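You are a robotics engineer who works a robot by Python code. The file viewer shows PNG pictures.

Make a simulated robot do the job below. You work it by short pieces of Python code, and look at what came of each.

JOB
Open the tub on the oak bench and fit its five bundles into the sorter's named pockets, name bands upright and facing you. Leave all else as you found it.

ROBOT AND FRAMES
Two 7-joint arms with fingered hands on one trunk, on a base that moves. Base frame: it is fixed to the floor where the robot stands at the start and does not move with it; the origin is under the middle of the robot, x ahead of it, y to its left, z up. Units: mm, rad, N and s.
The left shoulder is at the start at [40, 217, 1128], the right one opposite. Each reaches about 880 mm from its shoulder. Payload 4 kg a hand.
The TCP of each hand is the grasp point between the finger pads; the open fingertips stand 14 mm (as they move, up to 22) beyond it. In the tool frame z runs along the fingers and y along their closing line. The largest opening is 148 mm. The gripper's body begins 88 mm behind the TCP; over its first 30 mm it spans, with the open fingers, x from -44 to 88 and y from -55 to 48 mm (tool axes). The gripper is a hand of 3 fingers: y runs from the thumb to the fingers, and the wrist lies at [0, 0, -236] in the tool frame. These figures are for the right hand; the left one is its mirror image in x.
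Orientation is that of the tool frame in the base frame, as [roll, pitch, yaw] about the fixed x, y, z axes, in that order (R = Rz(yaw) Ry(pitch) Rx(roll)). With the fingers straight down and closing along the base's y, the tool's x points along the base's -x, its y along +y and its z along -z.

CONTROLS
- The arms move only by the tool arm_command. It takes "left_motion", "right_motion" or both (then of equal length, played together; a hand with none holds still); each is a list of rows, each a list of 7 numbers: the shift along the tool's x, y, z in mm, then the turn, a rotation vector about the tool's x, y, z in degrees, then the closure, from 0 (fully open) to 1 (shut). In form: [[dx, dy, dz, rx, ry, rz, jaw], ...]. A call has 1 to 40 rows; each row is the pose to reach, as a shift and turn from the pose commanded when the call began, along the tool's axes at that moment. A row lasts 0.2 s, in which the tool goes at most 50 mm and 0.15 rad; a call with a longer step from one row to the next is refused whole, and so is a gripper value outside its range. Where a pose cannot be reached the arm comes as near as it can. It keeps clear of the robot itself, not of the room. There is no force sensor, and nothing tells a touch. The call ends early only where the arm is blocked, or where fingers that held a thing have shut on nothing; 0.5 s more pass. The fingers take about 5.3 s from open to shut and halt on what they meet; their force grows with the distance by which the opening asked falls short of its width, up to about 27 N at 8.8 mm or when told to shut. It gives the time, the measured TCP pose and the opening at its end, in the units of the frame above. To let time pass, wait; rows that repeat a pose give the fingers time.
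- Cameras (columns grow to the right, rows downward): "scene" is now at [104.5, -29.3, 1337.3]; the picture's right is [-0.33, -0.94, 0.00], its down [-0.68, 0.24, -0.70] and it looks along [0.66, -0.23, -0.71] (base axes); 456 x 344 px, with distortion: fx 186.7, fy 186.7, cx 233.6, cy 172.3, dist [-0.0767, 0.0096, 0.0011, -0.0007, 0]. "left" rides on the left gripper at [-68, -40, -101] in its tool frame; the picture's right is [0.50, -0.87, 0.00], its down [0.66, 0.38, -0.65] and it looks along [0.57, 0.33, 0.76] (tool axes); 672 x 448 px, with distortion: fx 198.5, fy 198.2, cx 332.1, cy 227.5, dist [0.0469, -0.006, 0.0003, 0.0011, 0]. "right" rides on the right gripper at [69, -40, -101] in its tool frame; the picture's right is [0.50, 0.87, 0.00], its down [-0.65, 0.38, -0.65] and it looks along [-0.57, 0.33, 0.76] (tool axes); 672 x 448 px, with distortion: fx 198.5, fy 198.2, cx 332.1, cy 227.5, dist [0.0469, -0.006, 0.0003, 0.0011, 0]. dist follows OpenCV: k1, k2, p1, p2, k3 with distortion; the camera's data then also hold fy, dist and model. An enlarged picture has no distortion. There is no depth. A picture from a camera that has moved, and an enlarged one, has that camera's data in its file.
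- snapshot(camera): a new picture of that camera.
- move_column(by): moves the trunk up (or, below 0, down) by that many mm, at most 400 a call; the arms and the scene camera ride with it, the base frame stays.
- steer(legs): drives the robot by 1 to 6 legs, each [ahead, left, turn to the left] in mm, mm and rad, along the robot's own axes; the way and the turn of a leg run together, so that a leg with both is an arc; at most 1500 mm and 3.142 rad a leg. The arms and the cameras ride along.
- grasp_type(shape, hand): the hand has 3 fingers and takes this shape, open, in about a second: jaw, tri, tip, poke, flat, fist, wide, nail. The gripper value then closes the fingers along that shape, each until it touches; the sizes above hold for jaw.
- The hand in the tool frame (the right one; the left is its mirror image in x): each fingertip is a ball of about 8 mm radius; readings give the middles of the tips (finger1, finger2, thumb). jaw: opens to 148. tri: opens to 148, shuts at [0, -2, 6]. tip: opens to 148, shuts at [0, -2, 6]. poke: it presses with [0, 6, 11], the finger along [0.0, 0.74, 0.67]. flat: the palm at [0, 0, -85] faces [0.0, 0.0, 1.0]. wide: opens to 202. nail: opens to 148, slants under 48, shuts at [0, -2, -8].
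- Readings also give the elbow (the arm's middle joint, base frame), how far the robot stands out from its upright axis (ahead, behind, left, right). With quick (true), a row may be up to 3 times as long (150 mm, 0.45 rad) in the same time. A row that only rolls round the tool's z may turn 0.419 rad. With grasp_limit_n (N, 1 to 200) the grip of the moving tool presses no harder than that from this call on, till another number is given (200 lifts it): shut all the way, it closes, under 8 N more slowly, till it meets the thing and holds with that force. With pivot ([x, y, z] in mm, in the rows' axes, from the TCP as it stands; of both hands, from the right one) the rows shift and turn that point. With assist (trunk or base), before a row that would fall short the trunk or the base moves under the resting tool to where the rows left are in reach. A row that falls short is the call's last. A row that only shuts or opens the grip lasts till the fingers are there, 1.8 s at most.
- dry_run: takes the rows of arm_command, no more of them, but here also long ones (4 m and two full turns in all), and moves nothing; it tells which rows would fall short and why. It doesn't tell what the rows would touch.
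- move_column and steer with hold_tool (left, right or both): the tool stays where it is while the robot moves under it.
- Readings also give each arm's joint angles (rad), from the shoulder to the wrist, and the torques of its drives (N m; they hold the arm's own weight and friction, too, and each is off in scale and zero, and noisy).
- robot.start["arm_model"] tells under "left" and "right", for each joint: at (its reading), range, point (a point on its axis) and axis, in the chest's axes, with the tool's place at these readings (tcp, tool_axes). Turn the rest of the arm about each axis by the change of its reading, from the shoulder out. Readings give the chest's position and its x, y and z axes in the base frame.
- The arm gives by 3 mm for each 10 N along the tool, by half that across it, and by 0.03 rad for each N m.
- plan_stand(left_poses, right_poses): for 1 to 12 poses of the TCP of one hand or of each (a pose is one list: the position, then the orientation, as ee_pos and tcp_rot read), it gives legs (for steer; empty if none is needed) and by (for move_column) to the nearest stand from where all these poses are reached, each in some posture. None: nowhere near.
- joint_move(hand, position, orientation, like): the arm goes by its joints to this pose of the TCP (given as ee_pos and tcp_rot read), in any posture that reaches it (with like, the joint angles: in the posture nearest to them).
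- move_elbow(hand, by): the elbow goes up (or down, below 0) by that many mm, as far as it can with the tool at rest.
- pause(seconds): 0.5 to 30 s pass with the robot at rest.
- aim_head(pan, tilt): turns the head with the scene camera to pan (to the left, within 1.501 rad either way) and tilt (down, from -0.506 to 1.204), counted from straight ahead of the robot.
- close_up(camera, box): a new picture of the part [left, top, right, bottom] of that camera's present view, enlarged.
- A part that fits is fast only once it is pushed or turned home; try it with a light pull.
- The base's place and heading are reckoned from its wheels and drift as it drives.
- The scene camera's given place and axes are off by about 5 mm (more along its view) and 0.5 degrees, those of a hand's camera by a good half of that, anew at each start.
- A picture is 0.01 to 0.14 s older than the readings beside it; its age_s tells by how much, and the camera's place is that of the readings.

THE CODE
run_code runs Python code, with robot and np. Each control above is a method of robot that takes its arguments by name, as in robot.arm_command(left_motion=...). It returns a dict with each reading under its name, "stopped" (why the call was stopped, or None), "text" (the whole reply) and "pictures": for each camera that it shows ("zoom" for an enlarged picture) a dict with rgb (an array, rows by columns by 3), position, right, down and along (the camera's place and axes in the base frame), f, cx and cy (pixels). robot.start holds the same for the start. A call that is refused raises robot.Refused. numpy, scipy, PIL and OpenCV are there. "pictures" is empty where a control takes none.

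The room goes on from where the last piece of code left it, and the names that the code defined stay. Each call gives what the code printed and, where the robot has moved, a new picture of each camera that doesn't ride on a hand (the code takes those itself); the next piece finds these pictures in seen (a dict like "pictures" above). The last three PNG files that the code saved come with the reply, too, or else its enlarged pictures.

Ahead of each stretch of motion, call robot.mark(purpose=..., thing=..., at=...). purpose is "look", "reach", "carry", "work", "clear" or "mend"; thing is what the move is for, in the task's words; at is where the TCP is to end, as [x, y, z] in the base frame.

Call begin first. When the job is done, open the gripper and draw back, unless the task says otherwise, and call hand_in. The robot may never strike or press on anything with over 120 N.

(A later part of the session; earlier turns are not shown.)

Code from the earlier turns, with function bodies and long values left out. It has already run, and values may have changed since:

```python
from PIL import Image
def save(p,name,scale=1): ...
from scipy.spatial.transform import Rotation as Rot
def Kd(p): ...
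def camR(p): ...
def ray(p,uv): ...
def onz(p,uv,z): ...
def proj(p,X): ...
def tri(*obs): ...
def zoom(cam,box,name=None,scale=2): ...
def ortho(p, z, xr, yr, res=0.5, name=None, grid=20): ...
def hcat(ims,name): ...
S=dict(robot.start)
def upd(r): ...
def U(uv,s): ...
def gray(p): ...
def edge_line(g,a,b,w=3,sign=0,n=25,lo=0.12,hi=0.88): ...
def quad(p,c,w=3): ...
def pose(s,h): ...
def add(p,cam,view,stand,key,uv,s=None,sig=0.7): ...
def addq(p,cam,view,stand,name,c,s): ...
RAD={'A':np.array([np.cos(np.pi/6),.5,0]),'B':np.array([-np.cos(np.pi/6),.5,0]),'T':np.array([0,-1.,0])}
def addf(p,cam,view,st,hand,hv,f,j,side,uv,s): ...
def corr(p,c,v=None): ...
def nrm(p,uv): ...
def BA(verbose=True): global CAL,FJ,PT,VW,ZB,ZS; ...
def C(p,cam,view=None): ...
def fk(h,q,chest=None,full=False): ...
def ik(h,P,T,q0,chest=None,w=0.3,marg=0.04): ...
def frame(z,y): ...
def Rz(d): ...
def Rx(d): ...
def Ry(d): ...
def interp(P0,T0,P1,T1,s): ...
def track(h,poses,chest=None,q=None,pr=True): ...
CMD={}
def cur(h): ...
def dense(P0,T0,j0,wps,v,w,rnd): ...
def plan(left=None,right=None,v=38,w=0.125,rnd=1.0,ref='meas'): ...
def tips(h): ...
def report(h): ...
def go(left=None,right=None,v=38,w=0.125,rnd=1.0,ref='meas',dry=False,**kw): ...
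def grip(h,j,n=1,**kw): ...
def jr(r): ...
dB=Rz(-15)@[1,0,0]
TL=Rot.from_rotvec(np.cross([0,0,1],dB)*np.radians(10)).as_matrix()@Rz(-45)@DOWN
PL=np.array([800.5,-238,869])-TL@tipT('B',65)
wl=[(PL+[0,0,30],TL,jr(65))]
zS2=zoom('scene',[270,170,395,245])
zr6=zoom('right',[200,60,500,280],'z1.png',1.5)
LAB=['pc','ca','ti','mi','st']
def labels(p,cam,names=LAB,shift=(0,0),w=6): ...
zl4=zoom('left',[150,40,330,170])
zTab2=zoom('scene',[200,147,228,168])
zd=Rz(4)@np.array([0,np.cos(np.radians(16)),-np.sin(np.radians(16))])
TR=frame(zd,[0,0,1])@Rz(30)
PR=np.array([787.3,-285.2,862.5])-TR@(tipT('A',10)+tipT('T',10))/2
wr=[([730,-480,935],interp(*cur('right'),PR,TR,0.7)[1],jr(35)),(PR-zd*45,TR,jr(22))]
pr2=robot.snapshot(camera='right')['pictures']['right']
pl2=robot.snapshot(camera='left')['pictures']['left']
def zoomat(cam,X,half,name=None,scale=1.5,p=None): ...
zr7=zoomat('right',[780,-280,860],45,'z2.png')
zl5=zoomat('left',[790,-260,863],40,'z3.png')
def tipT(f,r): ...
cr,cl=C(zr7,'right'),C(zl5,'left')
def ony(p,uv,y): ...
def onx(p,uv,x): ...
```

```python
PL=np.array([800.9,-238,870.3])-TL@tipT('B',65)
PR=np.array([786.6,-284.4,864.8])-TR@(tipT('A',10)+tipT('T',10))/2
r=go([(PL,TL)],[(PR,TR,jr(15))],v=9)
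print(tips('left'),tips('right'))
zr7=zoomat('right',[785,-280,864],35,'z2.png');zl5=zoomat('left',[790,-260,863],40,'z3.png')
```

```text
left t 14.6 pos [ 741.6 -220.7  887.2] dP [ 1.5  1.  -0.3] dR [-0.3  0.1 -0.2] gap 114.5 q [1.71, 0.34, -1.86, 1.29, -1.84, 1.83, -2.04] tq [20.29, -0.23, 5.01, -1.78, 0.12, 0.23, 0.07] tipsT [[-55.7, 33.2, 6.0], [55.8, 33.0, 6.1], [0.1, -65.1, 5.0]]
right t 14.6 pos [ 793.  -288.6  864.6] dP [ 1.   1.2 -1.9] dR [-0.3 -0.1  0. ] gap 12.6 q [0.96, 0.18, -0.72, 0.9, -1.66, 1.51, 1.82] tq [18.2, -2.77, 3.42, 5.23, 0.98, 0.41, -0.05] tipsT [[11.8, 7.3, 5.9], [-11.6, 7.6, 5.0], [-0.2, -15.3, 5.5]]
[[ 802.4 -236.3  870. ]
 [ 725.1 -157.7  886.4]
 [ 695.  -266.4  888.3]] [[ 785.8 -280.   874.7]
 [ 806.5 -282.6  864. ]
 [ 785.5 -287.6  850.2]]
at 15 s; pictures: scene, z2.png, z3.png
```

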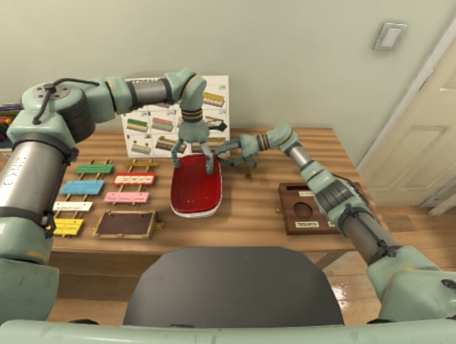

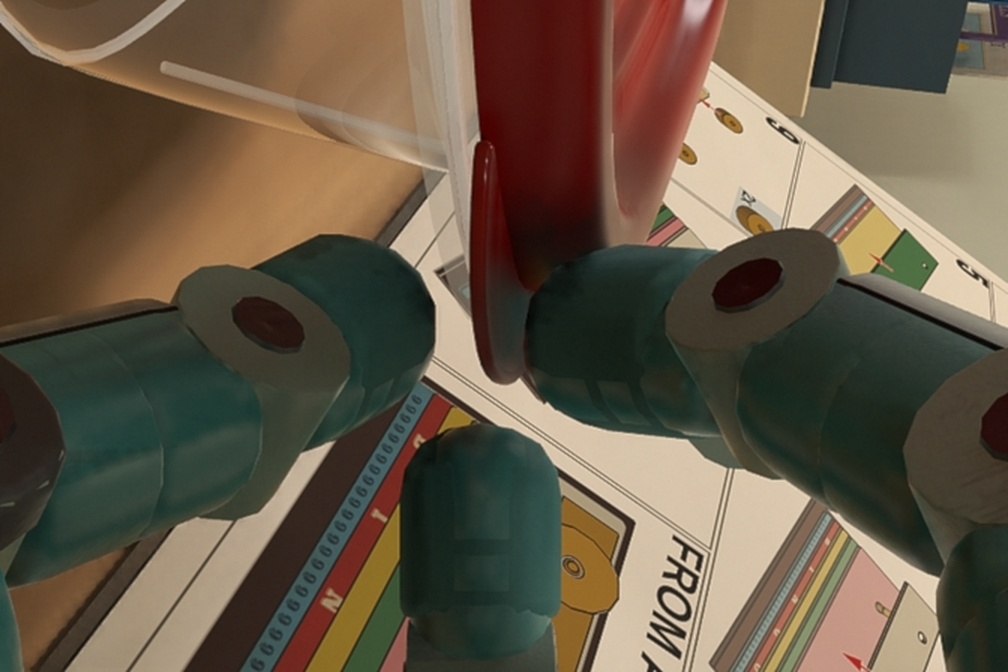

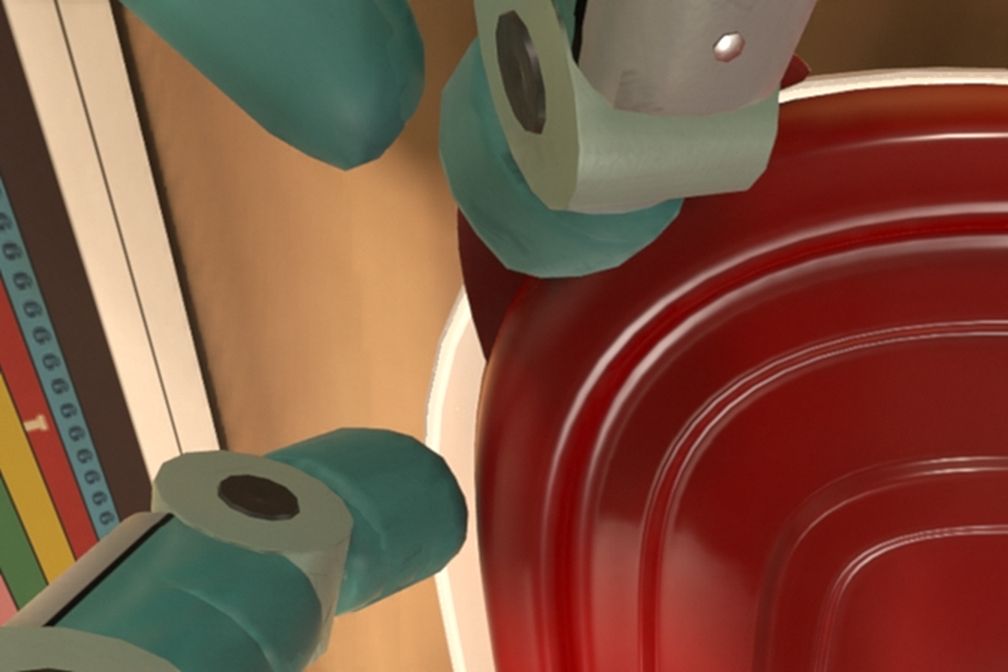

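```python
cr,cl=C(zr7,'right'),C(zl5,'left')
print('tab end',tri((cr,U((486,142),1.5)),(cl,U((809,68),1.5))))
print([onz(cl,U(uv,1.5),862)[:2] for uv in((426,420),(476,500),(440,660))])
robot.mark(purpose='work',thing="tub lid's tab",at=[float(x) for x in PR+[0,0,15]])
r=go([(PL+[-1.5,0,0],TL)],[(PR+[0,-0.3,1.8],TR,1.0)],v=2,ref='cmd')
r=grip('right',1.0)
print(tips('left'),tips('right'))
zr7=zoomat('right',[785,-280,864],35,'z1.png')
r=go(None,[(PR+[0,-0.3,8],TR,1.0)],v=2,ref='cmd');report('left')
print(tips('left'),tips('right'))
zr8=zoomat('right',[775,-280,854],55,'z2.png');zl5=zoomat('left',[790,-260,863],40,'z3.png')
```

```text
tab end (array([ 760. , -291.7,  863.9]), [0.4, 0.4])
[array([ 798.6, -247.4]), array([ 793.2, -237.8]), array([ 799.1, -210.7])]
left t 16.5 pos [ 739.5 -221.9  887.2] dP [ 0.9 -0.2 -0.3] dR [-0.4 -0.  -0.1] gap 114.5 q [1.71, 0.34, -1.86, 1.3, -1.84, 1.83, -2.03] tq [19.2, -0.35, 5.15, -1.49, 0.14, 0.22, 0.09] tipsT [[-55.7, 33.2, 6.0], [55.8, 33.0, 6.1], [0.1, -65.1, 5.0]]
right t 16.5 pos [ 792.2 -288.4  868.7] dP [0.2 1.7 0.4] dR [-0.2 -0.1  0.1] gap 9.0 q [0.96, 0.18, -0.72, 0.91, -1.66, 1.51, 1.83] tq [19.35, -2.57, 4.04, 5.77, 1.27, 0.4, 0.01] tipsT [[4.7, 5.1, 2.0], [-3.1, 0.8, 0.0], [-0.8, -8.1, 4.0]]
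right t 17.4 pos [ 792.7 -289.9  868.5] dP [0.7 0.2 0.2] dR [-0.2 -0.1  0.1] gap 4.7 q [0.96, 0.19, -0.72, 0.91, -1.66, 1.51, 1.83] tq [18.76, -3.22, 3.36, 5.54, 0.98, 0.36, 0.03] tipsT [[10.5, 5.6, 6.4], [-6.2, 2.8, 6.3], [-0.3, -12.0, 5.7]]
[[ 800.2 -239.3  870. ]
 [ 722.8 -158.9  886.2]
 [ 692.7 -267.6  888.1]] [[ 785.8 -281.4  876.4]
 [ 799.  -283.6  866.1]
 [ 786.8 -287.8  856.8]]
right t 19.2 pos [ 792.3 -287.8  873.7] dP [ 0.3  2.3 -0.8] dR [-0.3  0.   0. ] gap 7.8 q [0.96, 0.19, -0.72, 0.93, -1.66, 1.51, 1.85] tq [19.34, -2.81, 3.92, 5.75, 1.32, 0.47, 0.03] tipsT [[6.8, 3.7, 3.8], [-3.9, 0.3, 2.6], [-0.1, -12.2, 5.2]]
left t 19.2 pos [ 739.4 -222.   887. ] dP [ 0.8 -0.3 -0.5] dR [-0.4  0.  -0.2] gap 113.8 q [1.71, 0.34, -1.86, 1.3, -1.84, 1.83, -2.03] tq [19.43, -0.73, 5.65, -1.88, 0.19, 0.29, 0.08] tipsT [[-57.0, 32.0, 5.7], [55.8, 33.0, 6.1], [0.1, -65.1, 5.0]]
[[ 800.4 -239.5  870.1]
 [ 722.9 -159.   886.1]
 [ 692.8 -267.7  888.1]] [[ 787.9 -282.6  879. ]
 [ 795.7 -285.5  871.3]
 [ 786.2 -286.2  862.1]]
at 20 s; pictures: scene, z1.png, z2.png, z3.png
```

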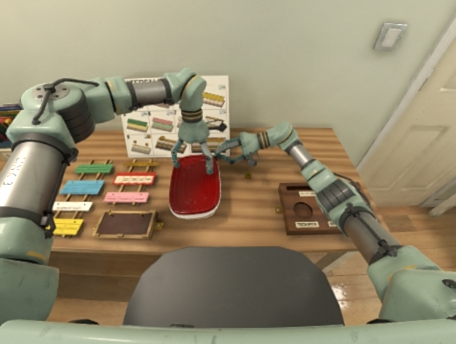

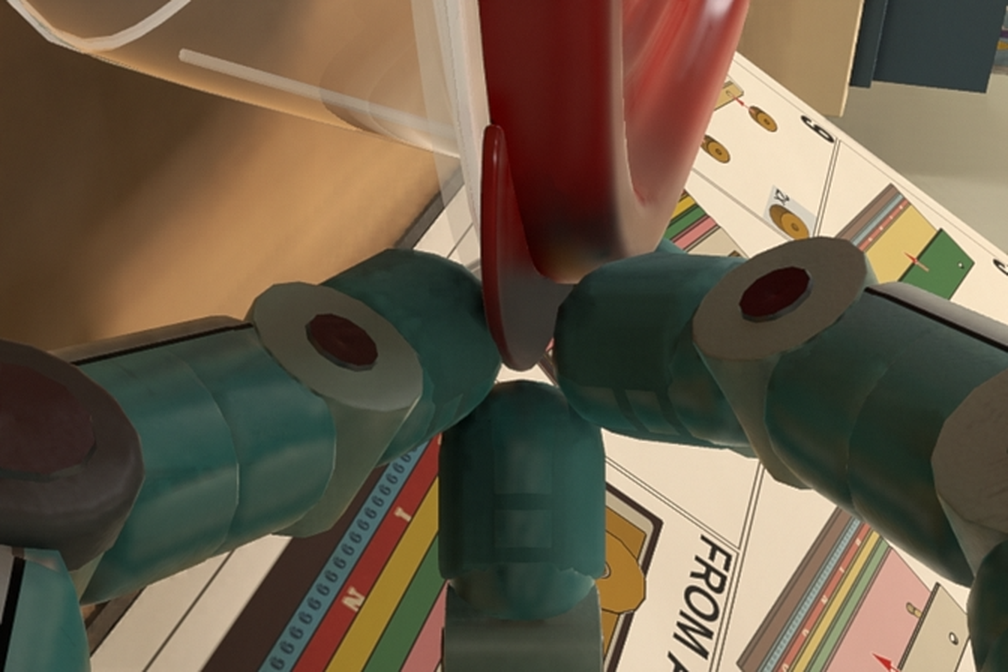

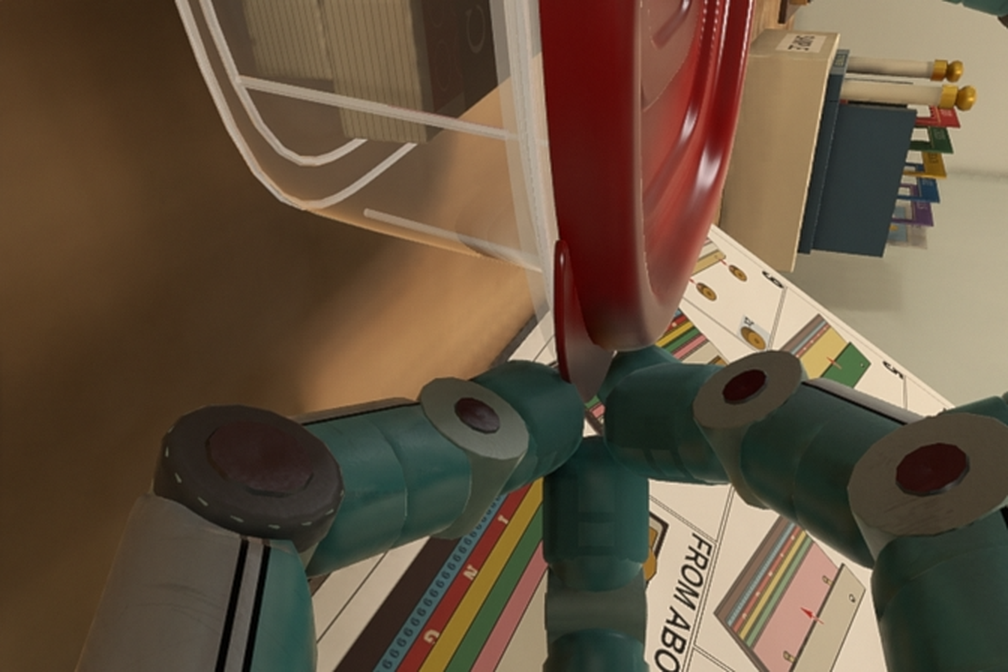

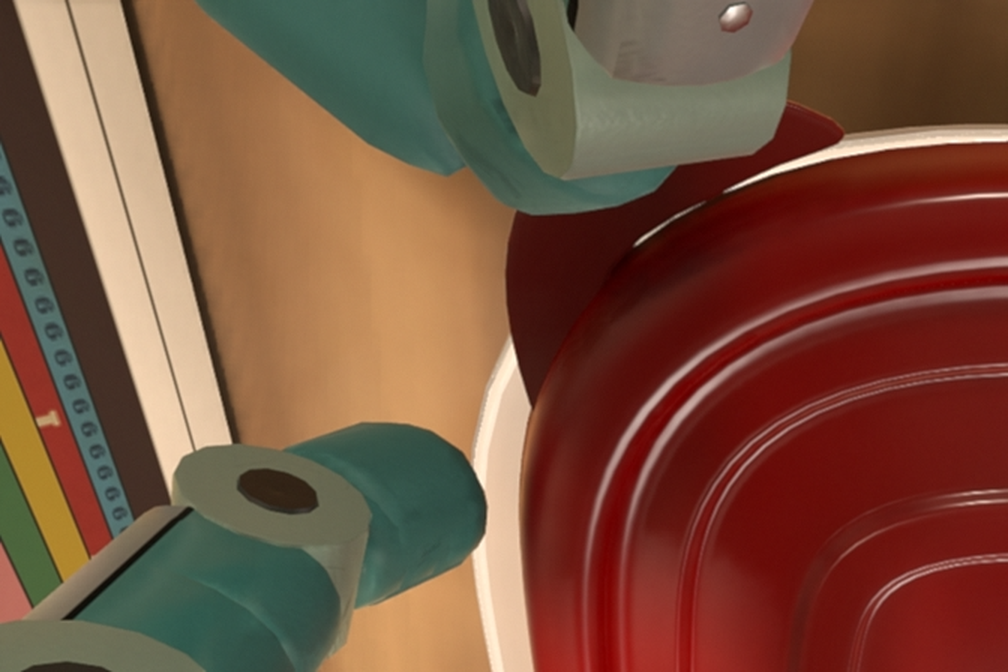

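```python
cr,cl=C(zr8,'right'),C(zl5,'left')
print('tab end',tri((cr,U((562,241),1.5)),(cl,U((844,134),1.5))))
print([onz(cl,U(uv,1.5),862)[:2] for uv in((472,480),(521,500),(485,660))])
zl6=zoom('left',[200,0,600,260],'z1.png',1.5)
ortho(cl,864,(740,815),(-310,-215),0.125,'z2.png',5)
zs6=zoom('scene',[160,130,260,225],'z3.png',2.5)
```

```text
tab end (array([ 755.9, -288. ,  866.3]), [0.3, 0.3])
[array([ 793.8, -240.5]), array([ 787.9, -238.8]), array([ 793.5, -211.4])]
at 23 s; pictures: z1.png, z2.png, z3.png
```

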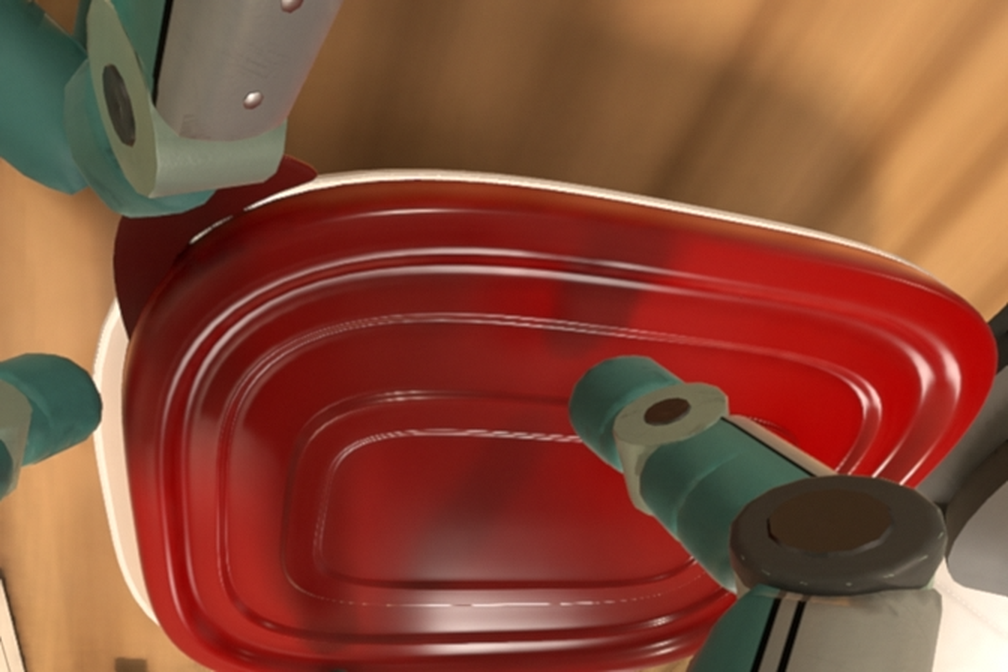

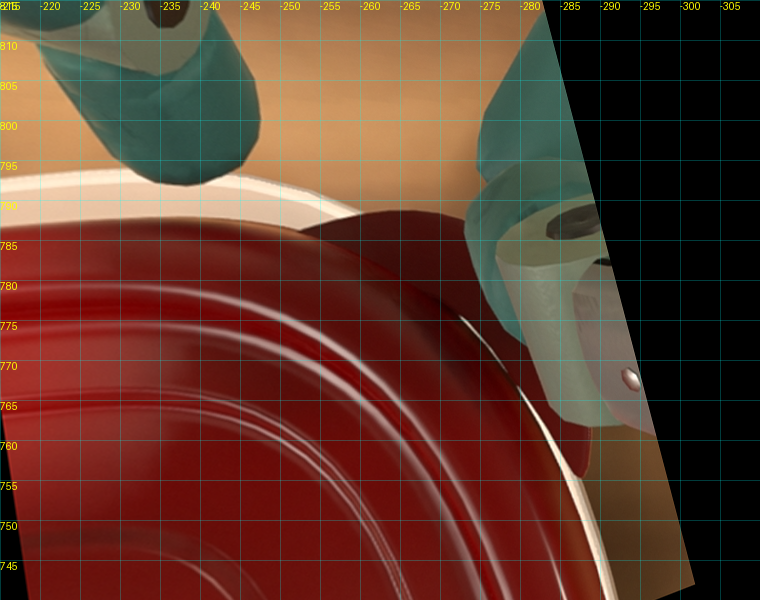

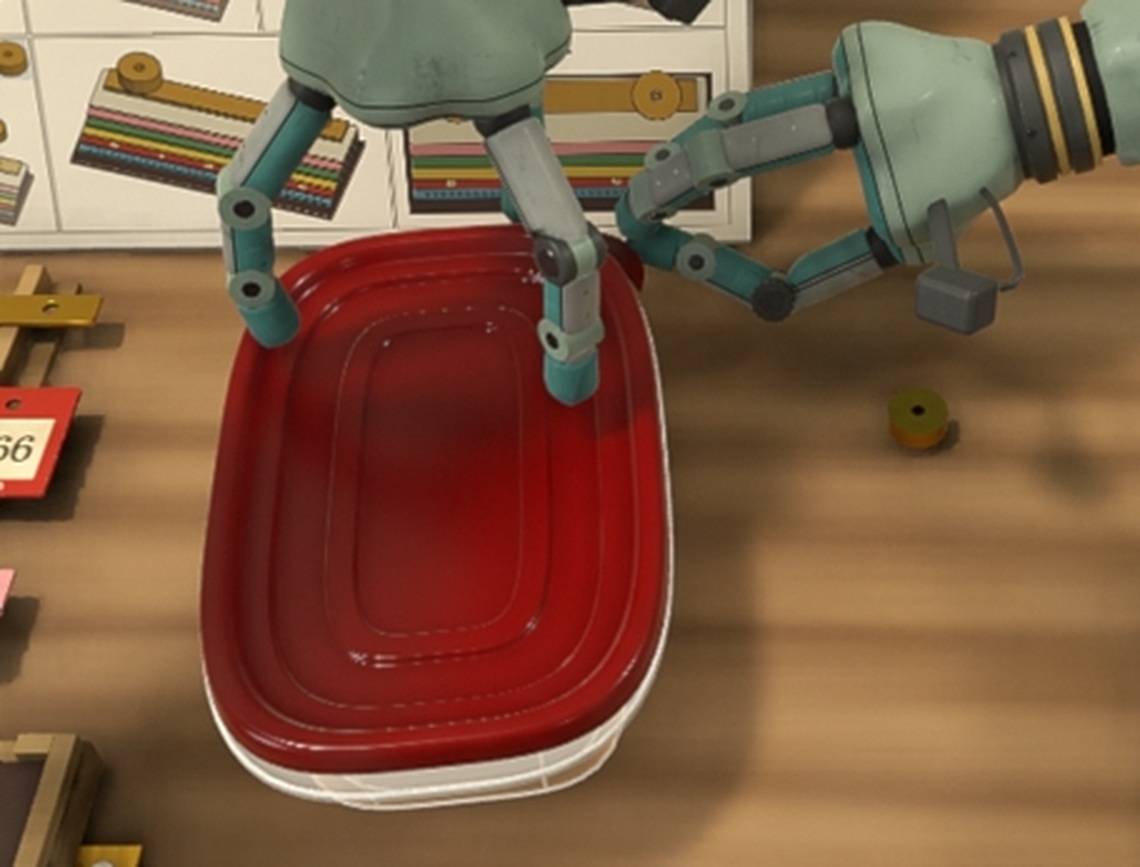

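```python
PL=np.array([795.6,-236.5,870.3])-TL@tipT('B',65)
PR=np.array([780.9,-280.6,854.5])-TR@tipT('T',20);print(PR,cur('right')[0])
robot.mark(purpose='mend',thing="tub lid's tab",at=[float(x) for x in PR])
r=go([(PL+[2,0,1],TL),(PL,TL)],[(PR+[0,-9,-1],TR,jr(20)),(PR,TR)],v=2.5,ref='cmd')
print(tips('left'),tips('right'))
zr7=zoomat('right',[780,-278,862],35,'z1.png');zl5=zoomat('left',[786,-257,863],40,'z2.png')
```

```text
[ 790.9 -280.9  872.8] [ 792.3 -287.8  873.7]
left t 35.3 pos [ 736.2 -219.9  887.3] dP [ 1.4  0.3 -0.2] dR [-0.4  0.  -0.2] gap 114.7 q [1.72, 0.35, -1.86, 1.32, -1.84, 1.83, -2.02] tq [18.87, -0.68, 5.13, -1.46, 0.27, 0.48, 0.1] tipsT [[-57.4, 32.8, 6.6], [55.8, 33.0, 6.1], [0.1, -65.1, 5.0]]
right t 35.3 pos [ 791.9 -279.6  873.1] dP [1.  1.3 0.3] dR [-0.3  0.   0.1] gap 24.5 q [0.96, 0.18, -0.72, 0.92, -1.67, 1.5, 1.86] tq [17.88, -2.31, 3.68, 5.43, 0.89, 0.22, 0.05] tipsT [[17.7, 9.6, 5.8], [-17.8, 9.6, 5.6], [0.1, -19.5, 5.7]]
[[ 797.8 -237.   869.4]
 [ 719.7 -156.9  886.4]
 [ 689.6 -265.6  888.4]] [[ 780.7 -270.   888. ]
 [ 811.7 -273.   871. ]
 [ 782.  -279.5  855.3]]
at 35 s; pictures: scene, z1.png, z2.png
```

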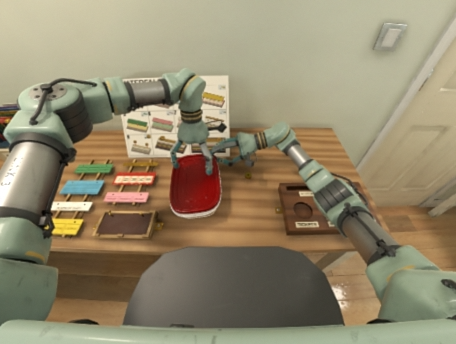

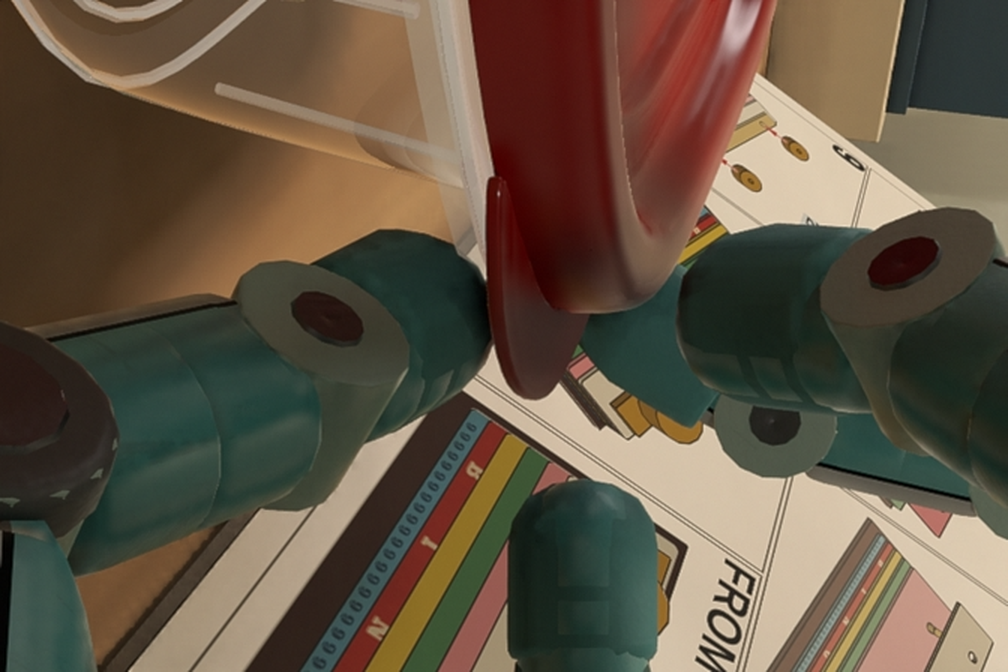

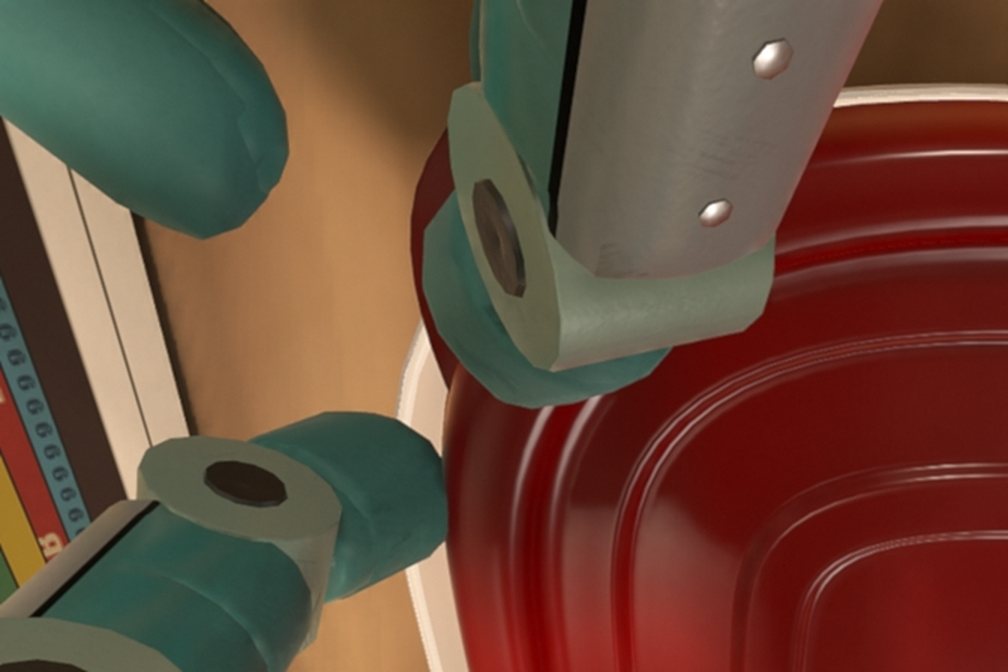

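```python
robot.mark(purpose='work',thing="tub lid's tab",at=[float(x) for x in PR+[0,0,8]])
r=go([(PL+[-0.7,0,0],TL)],[(PR+[-0.7,0.7,7],TR)],v=2,ref='cmd')
print(tips('left'),tips('right'))
zr7=zoomat('right',[770,-278,850],55,'z1.png');zl5=zoomat('left',[786,-257,863],40,'z2.png');zs6=zoom('scene',[160,130,260,225],'z3.png',2.5)
```

```text
left t 37.0 pos [ 735.6 -220.7  887.7] dP [ 1.5 -0.5  0.2] dR [-0.3 -0.1  0.1] gap 113.0 q [1.72, 0.36, -1.85, 1.33, -1.85, 1.83, -2.01] tq [19.46, -0.72, 5.1, -1.42, 0.19, 0.26, 0.1] tipsT [[-54.8, 31.5, 7.0], [55.8, 33.0, 6.1], [0.1, -65.1, 5.0]]
right t 37.0 pos [ 790.  -279.8  879.2] dP [-0.2  0.4 -0.6] dR [-0.3  0.1 -0.1] gap 23.5 q [0.96, 0.18, -0.72, 0.95, -1.67, 1.49, 1.88] tq [20.39, -2.97, 4.81, 6.0, 1.65, 0.28, -0.01] tipsT [[17.7, 9.6, 5.8], [-17.8, 9.6, 5.6], [0.1, -22.2, 7.1]]
[[ 794.6 -236.7  870. ]
 [ 718.9 -157.8  886.8]
 [ 689.2 -266.6  888.7]] [[ 778.8 -270.2  894.1]
 [ 809.8 -273.2  877. ]
 [ 778.7 -279.1  858.8]]
at 37 s; pictures: scene, z1.png, z2.png, z3.png
```

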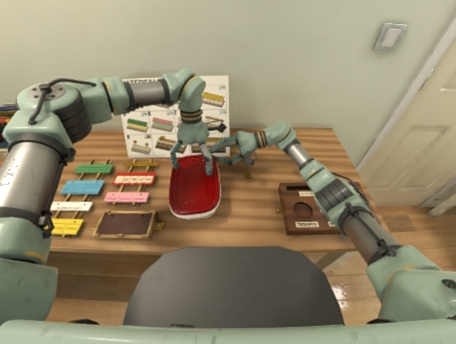

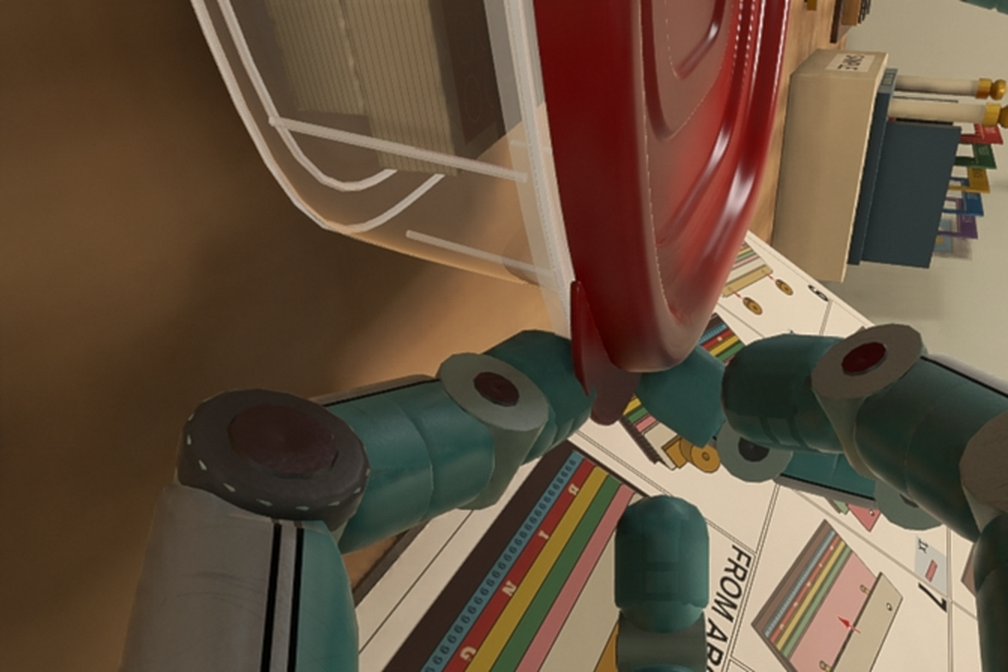

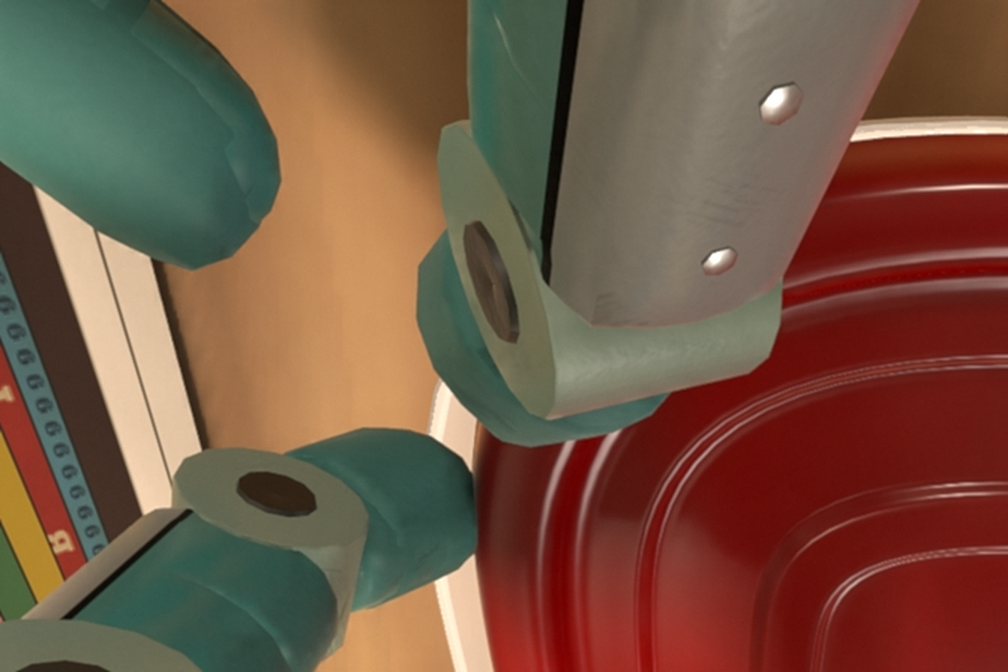

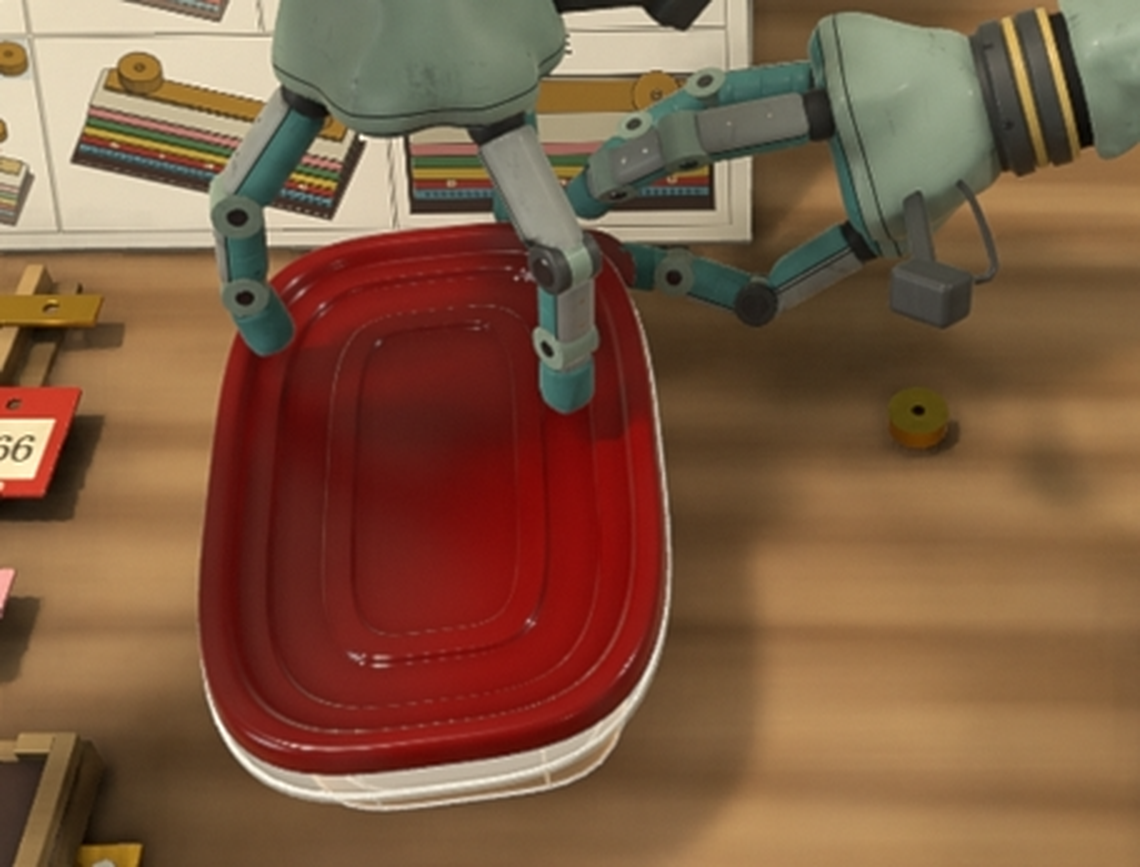

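```python
cr,cl=C(zr7,'right'),C(zl5,'left')
print('tab end',tri((cr,U((577,282),1.5)),(C(zs6,'scene'),U((630,286),2.5))))
print([onz(cl,U(uv,1.5),862)[:2] for uv in((431,425),(436,585),(478,580),(450,660))])
zr9=zoomat('right',[785,-265,862],14,'z1.png')
zr10=zoom('right',[200,0,470,180],'z2.png',1.5)
zl6=zoom('left',[200,0,600,260],'z3.png',1.5)
```

```text
tab end (array([ 757.5, -283.9,  866.1]), [0.1, 0.1])
[array([ 793.9, -243.7]), array([ 794.9, -220.4]), array([ 789.3, -222.2]), array([ 793.8, -207.2])]
at 37 s; pictures: z1.png, z2.png, z3.png
```

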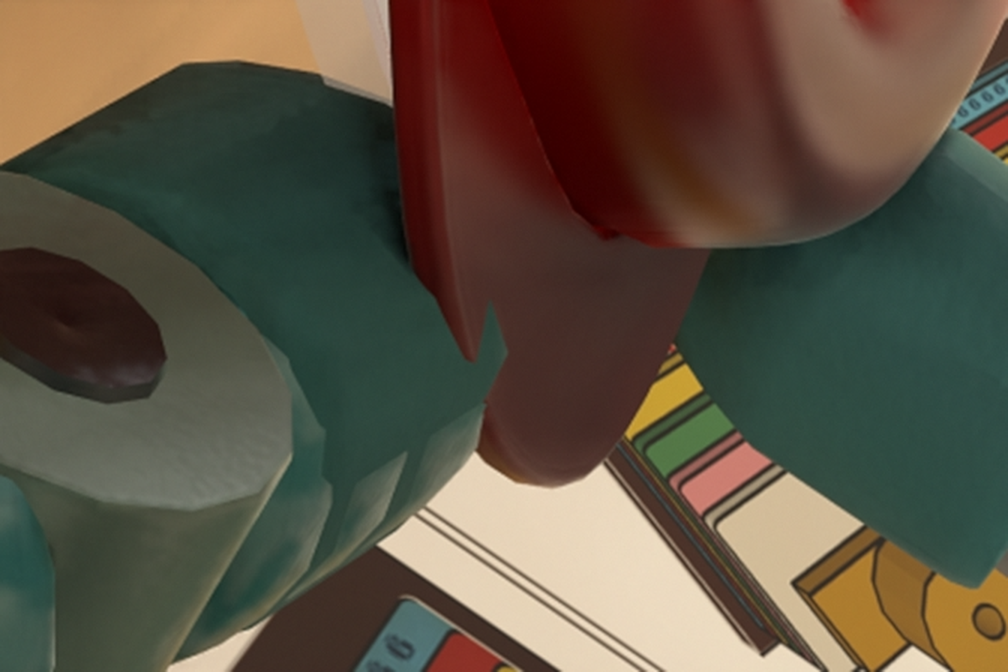

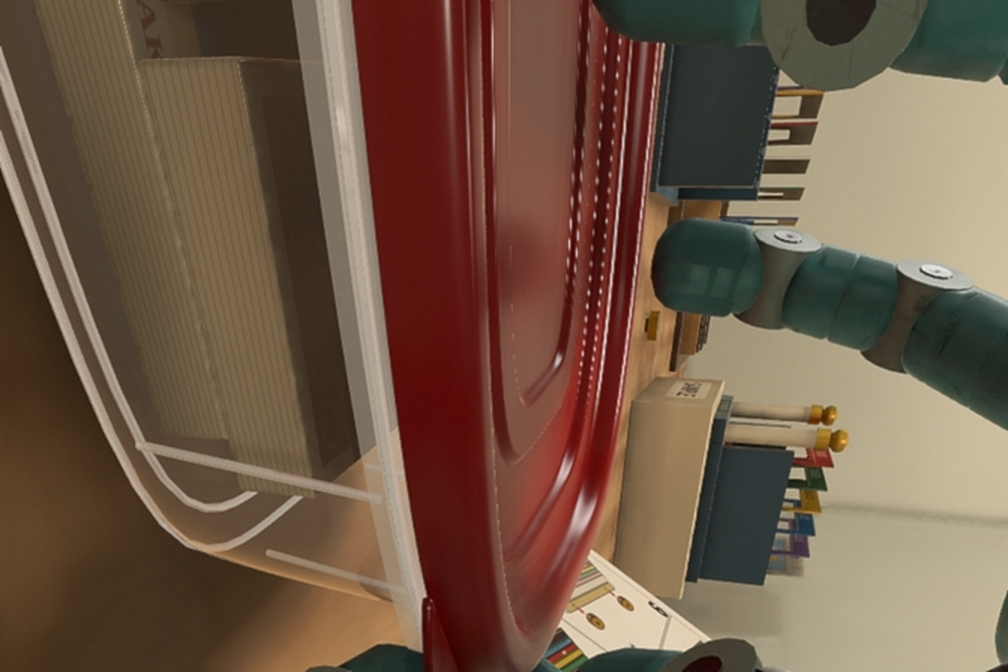

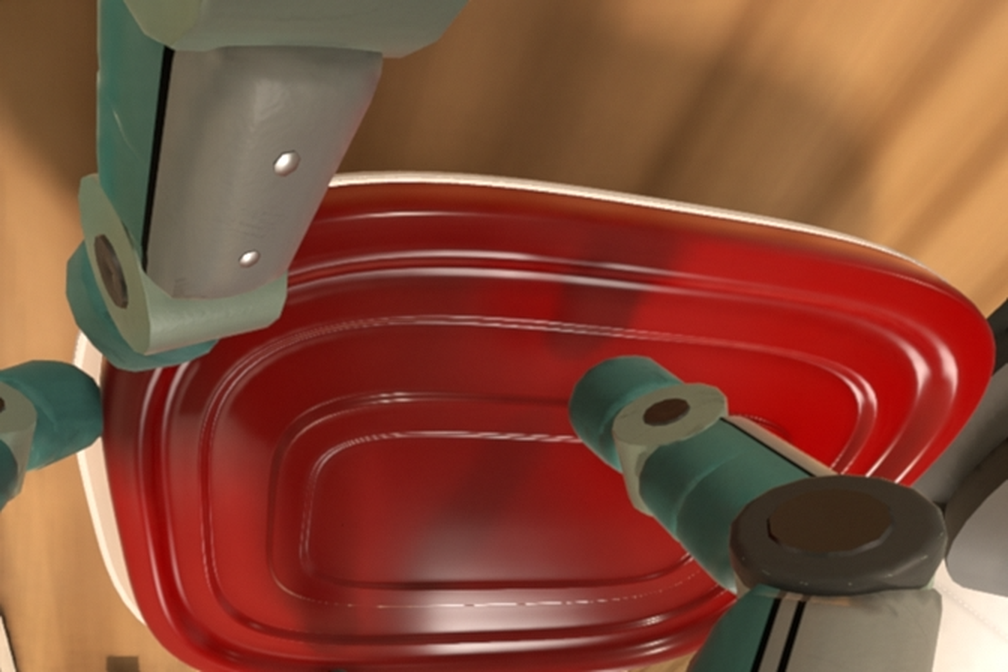

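```python
r=go([(PL+[-0.3,0,-0.7],TL)],[(PR+[0.6,0,13],TR)],v=2,ref='cmd')
print(tips('left'),tips('right'))
zr7=zoomat('right',[770,-278,855],55,'z1.png');zl5=zoomat('left',[786,-257,863],40,'z2.png');zs6=zoom('scene',[160,130,260,225],'z3.png',2.5)
```

```text
left t 38.6 pos [ 736.3 -221.   888.1] dP [ 1.8 -0.8  1.3] dR [-0.6 -0.7  0.1] gap 114.4 q [1.72, 0.36, -1.85, 1.33, -1.85, 1.82, -2.0] tq [17.29, -0.37, 4.72, -1.16, 0.1, 0.12, 0.15] tipsT [[-55.5, 31.9, 6.1], [55.8, 33.0, 6.1], [0.1, -65.1, 5.0]]
right t 38.6 pos [ 791.5 -279.9  884.1] dP [-0.   1.  -1.7] dR [ 0.1 -0.1 -0. ] gap 25.0 q [0.96, 0.17, -0.69, 0.95, -1.71, 1.52, 1.88] tq [21.36, -4.05, 5.24, 7.51, 2.42, 0.54, 0.13] tipsT [[17.7, 9.6, 5.8], [-17.8, 9.6, 5.6], [-0.9, -22.3, 5.7]]
[[ 796.4 -237.3  871.9]
 [ 719.6 -158.1  886.8]
 [ 689.9 -266.9  888.8]] [[ 780.2 -270.4  899. ]
 [ 811.3 -273.3  882.1]
 [ 781.2 -280.5  863.5]]
at 39 s; pictures: scene, z1.png, z2.png, z3.png
```

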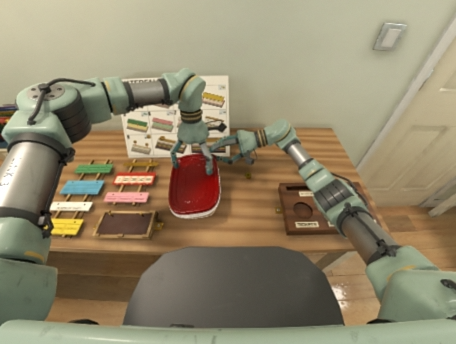

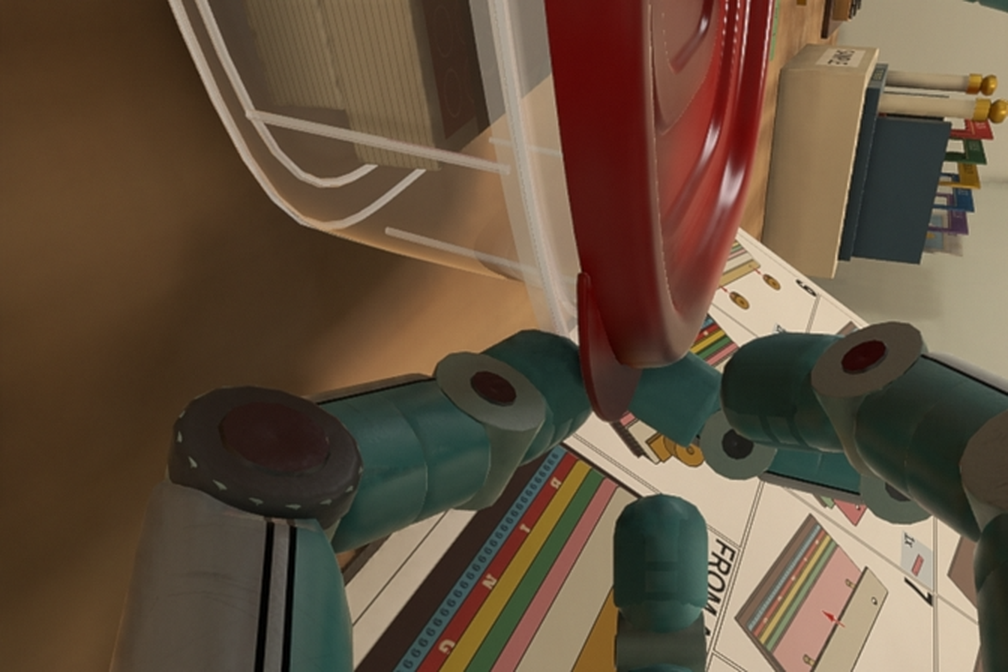

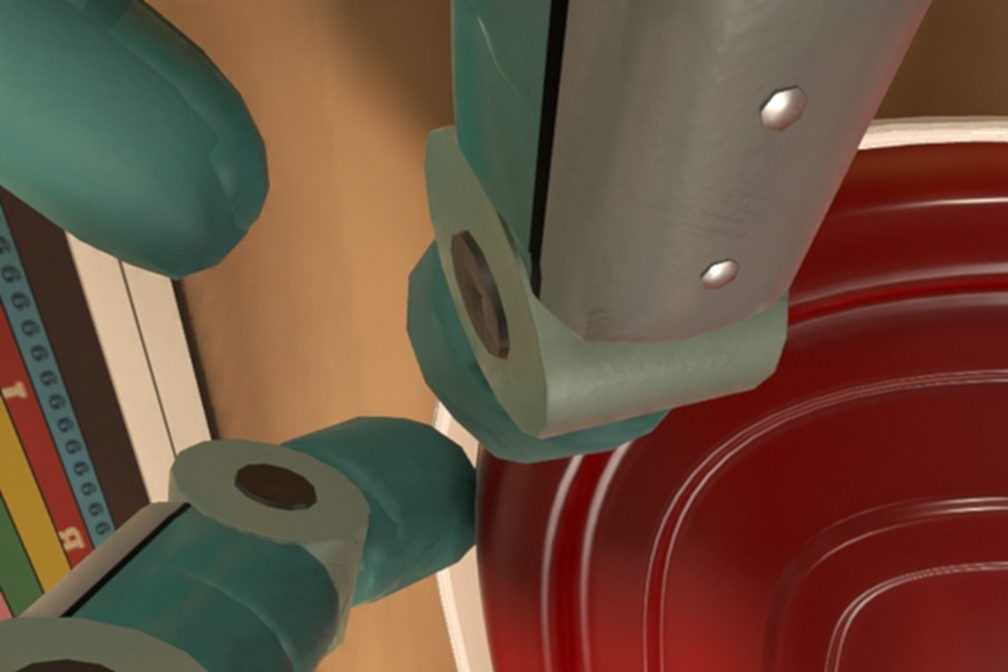

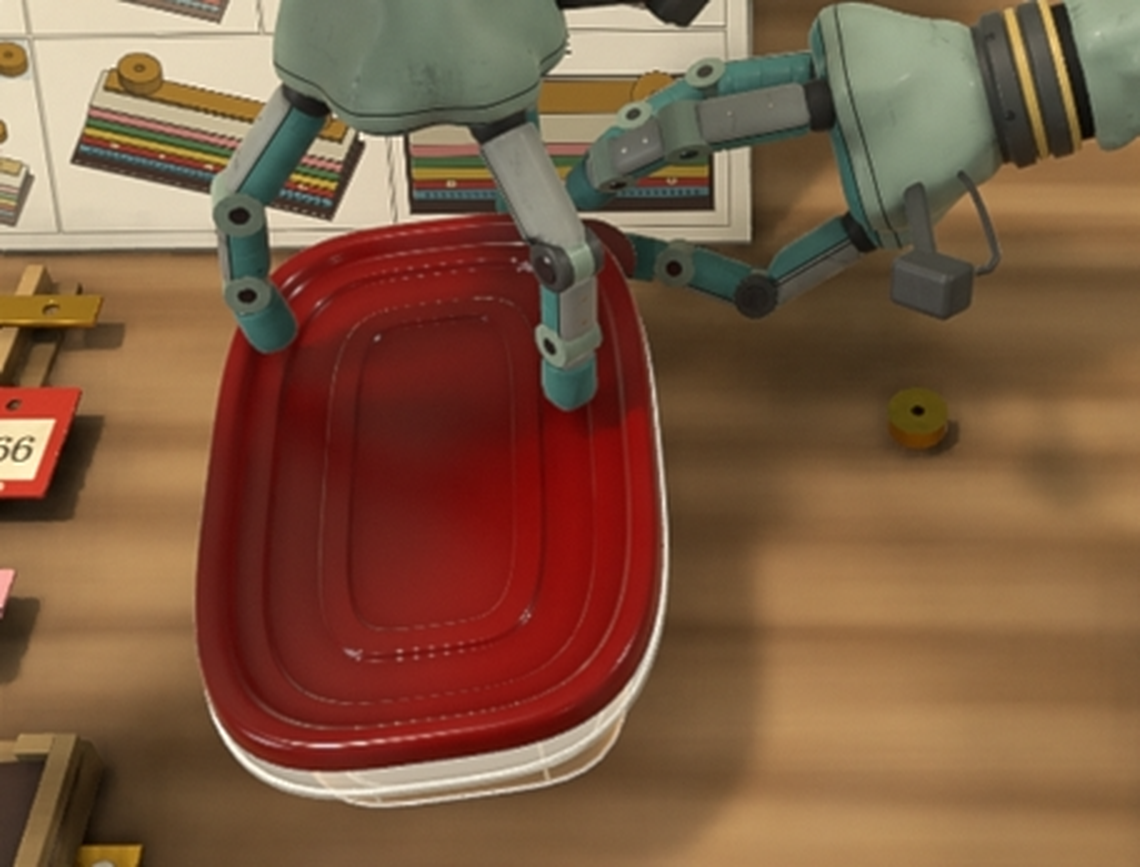

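```python
tB=CMD['left'][0]+TL@tipT('B',65)
TL2=Rot.from_rotvec(-dB*np.radians(4)).as_matrix()@Rot.from_rotvec(np.cross([0,0,1],dB)*np.radians(7)).as_matrix()@TL
PL2=tB+[0.8,0.5,0]-TL2@tipT('B',65)
r=go([(PL2,TL2)],[(PR+[0.3,0.3,22],TR)],v=2,ref='cmd')
print(tips('left'),tips('right'))
zr7=zoomat('right',[765,-278,860],65,'z1.png');zl6=zoom('left',[200,0,600,260],'z2.png',1.5);zs6=zoom('scene',[160,130,260,225],'z3.png',2.5)
```

```text
left t 40.6 pos [ 741.3 -218.1  897.8] dP [3.1 0.6 3.5] dR [-0.7 -1.4  0.3] gap 114.8 q [1.72, 0.31, -1.88, 1.14, -1.76, 1.93, -2.22] tq [15.11, -0.58, 2.49, -1.64, -0.12, 0.14, 0.11] tipsT [[-57.7, 32.2, 6.2], [55.8, 33.0, 6.1], [0.1, -65.1, 5.0]]
right t 40.6 pos [ 790.7 -277.8  892.4] dP [-0.5  2.8 -2.4] dR [ 0.1 -0.3  0. ] gap 24.8 q [0.96, 0.18, -0.68, 0.97, -1.71, 1.51, 1.91] tq [22.72, -3.67, 6.53, 7.16, 2.93, 0.65, 0.11] tipsT [[17.7, 9.6, 5.8], [-17.8, 9.6, 5.6], [0.3, -21.0, 5.6]]
[[ 800.5 -236.6  874.3]
 [ 724.5 -155.2  896.1]
 [ 695.3 -263.7  905.9]] [[ 779.4 -268.3  907.3]
 [ 810.5 -271.2  890.4]
 [ 780.  -278.1  873.5]]
at 41 s; pictures: scene, z1.png, z2.png, z3.png
```

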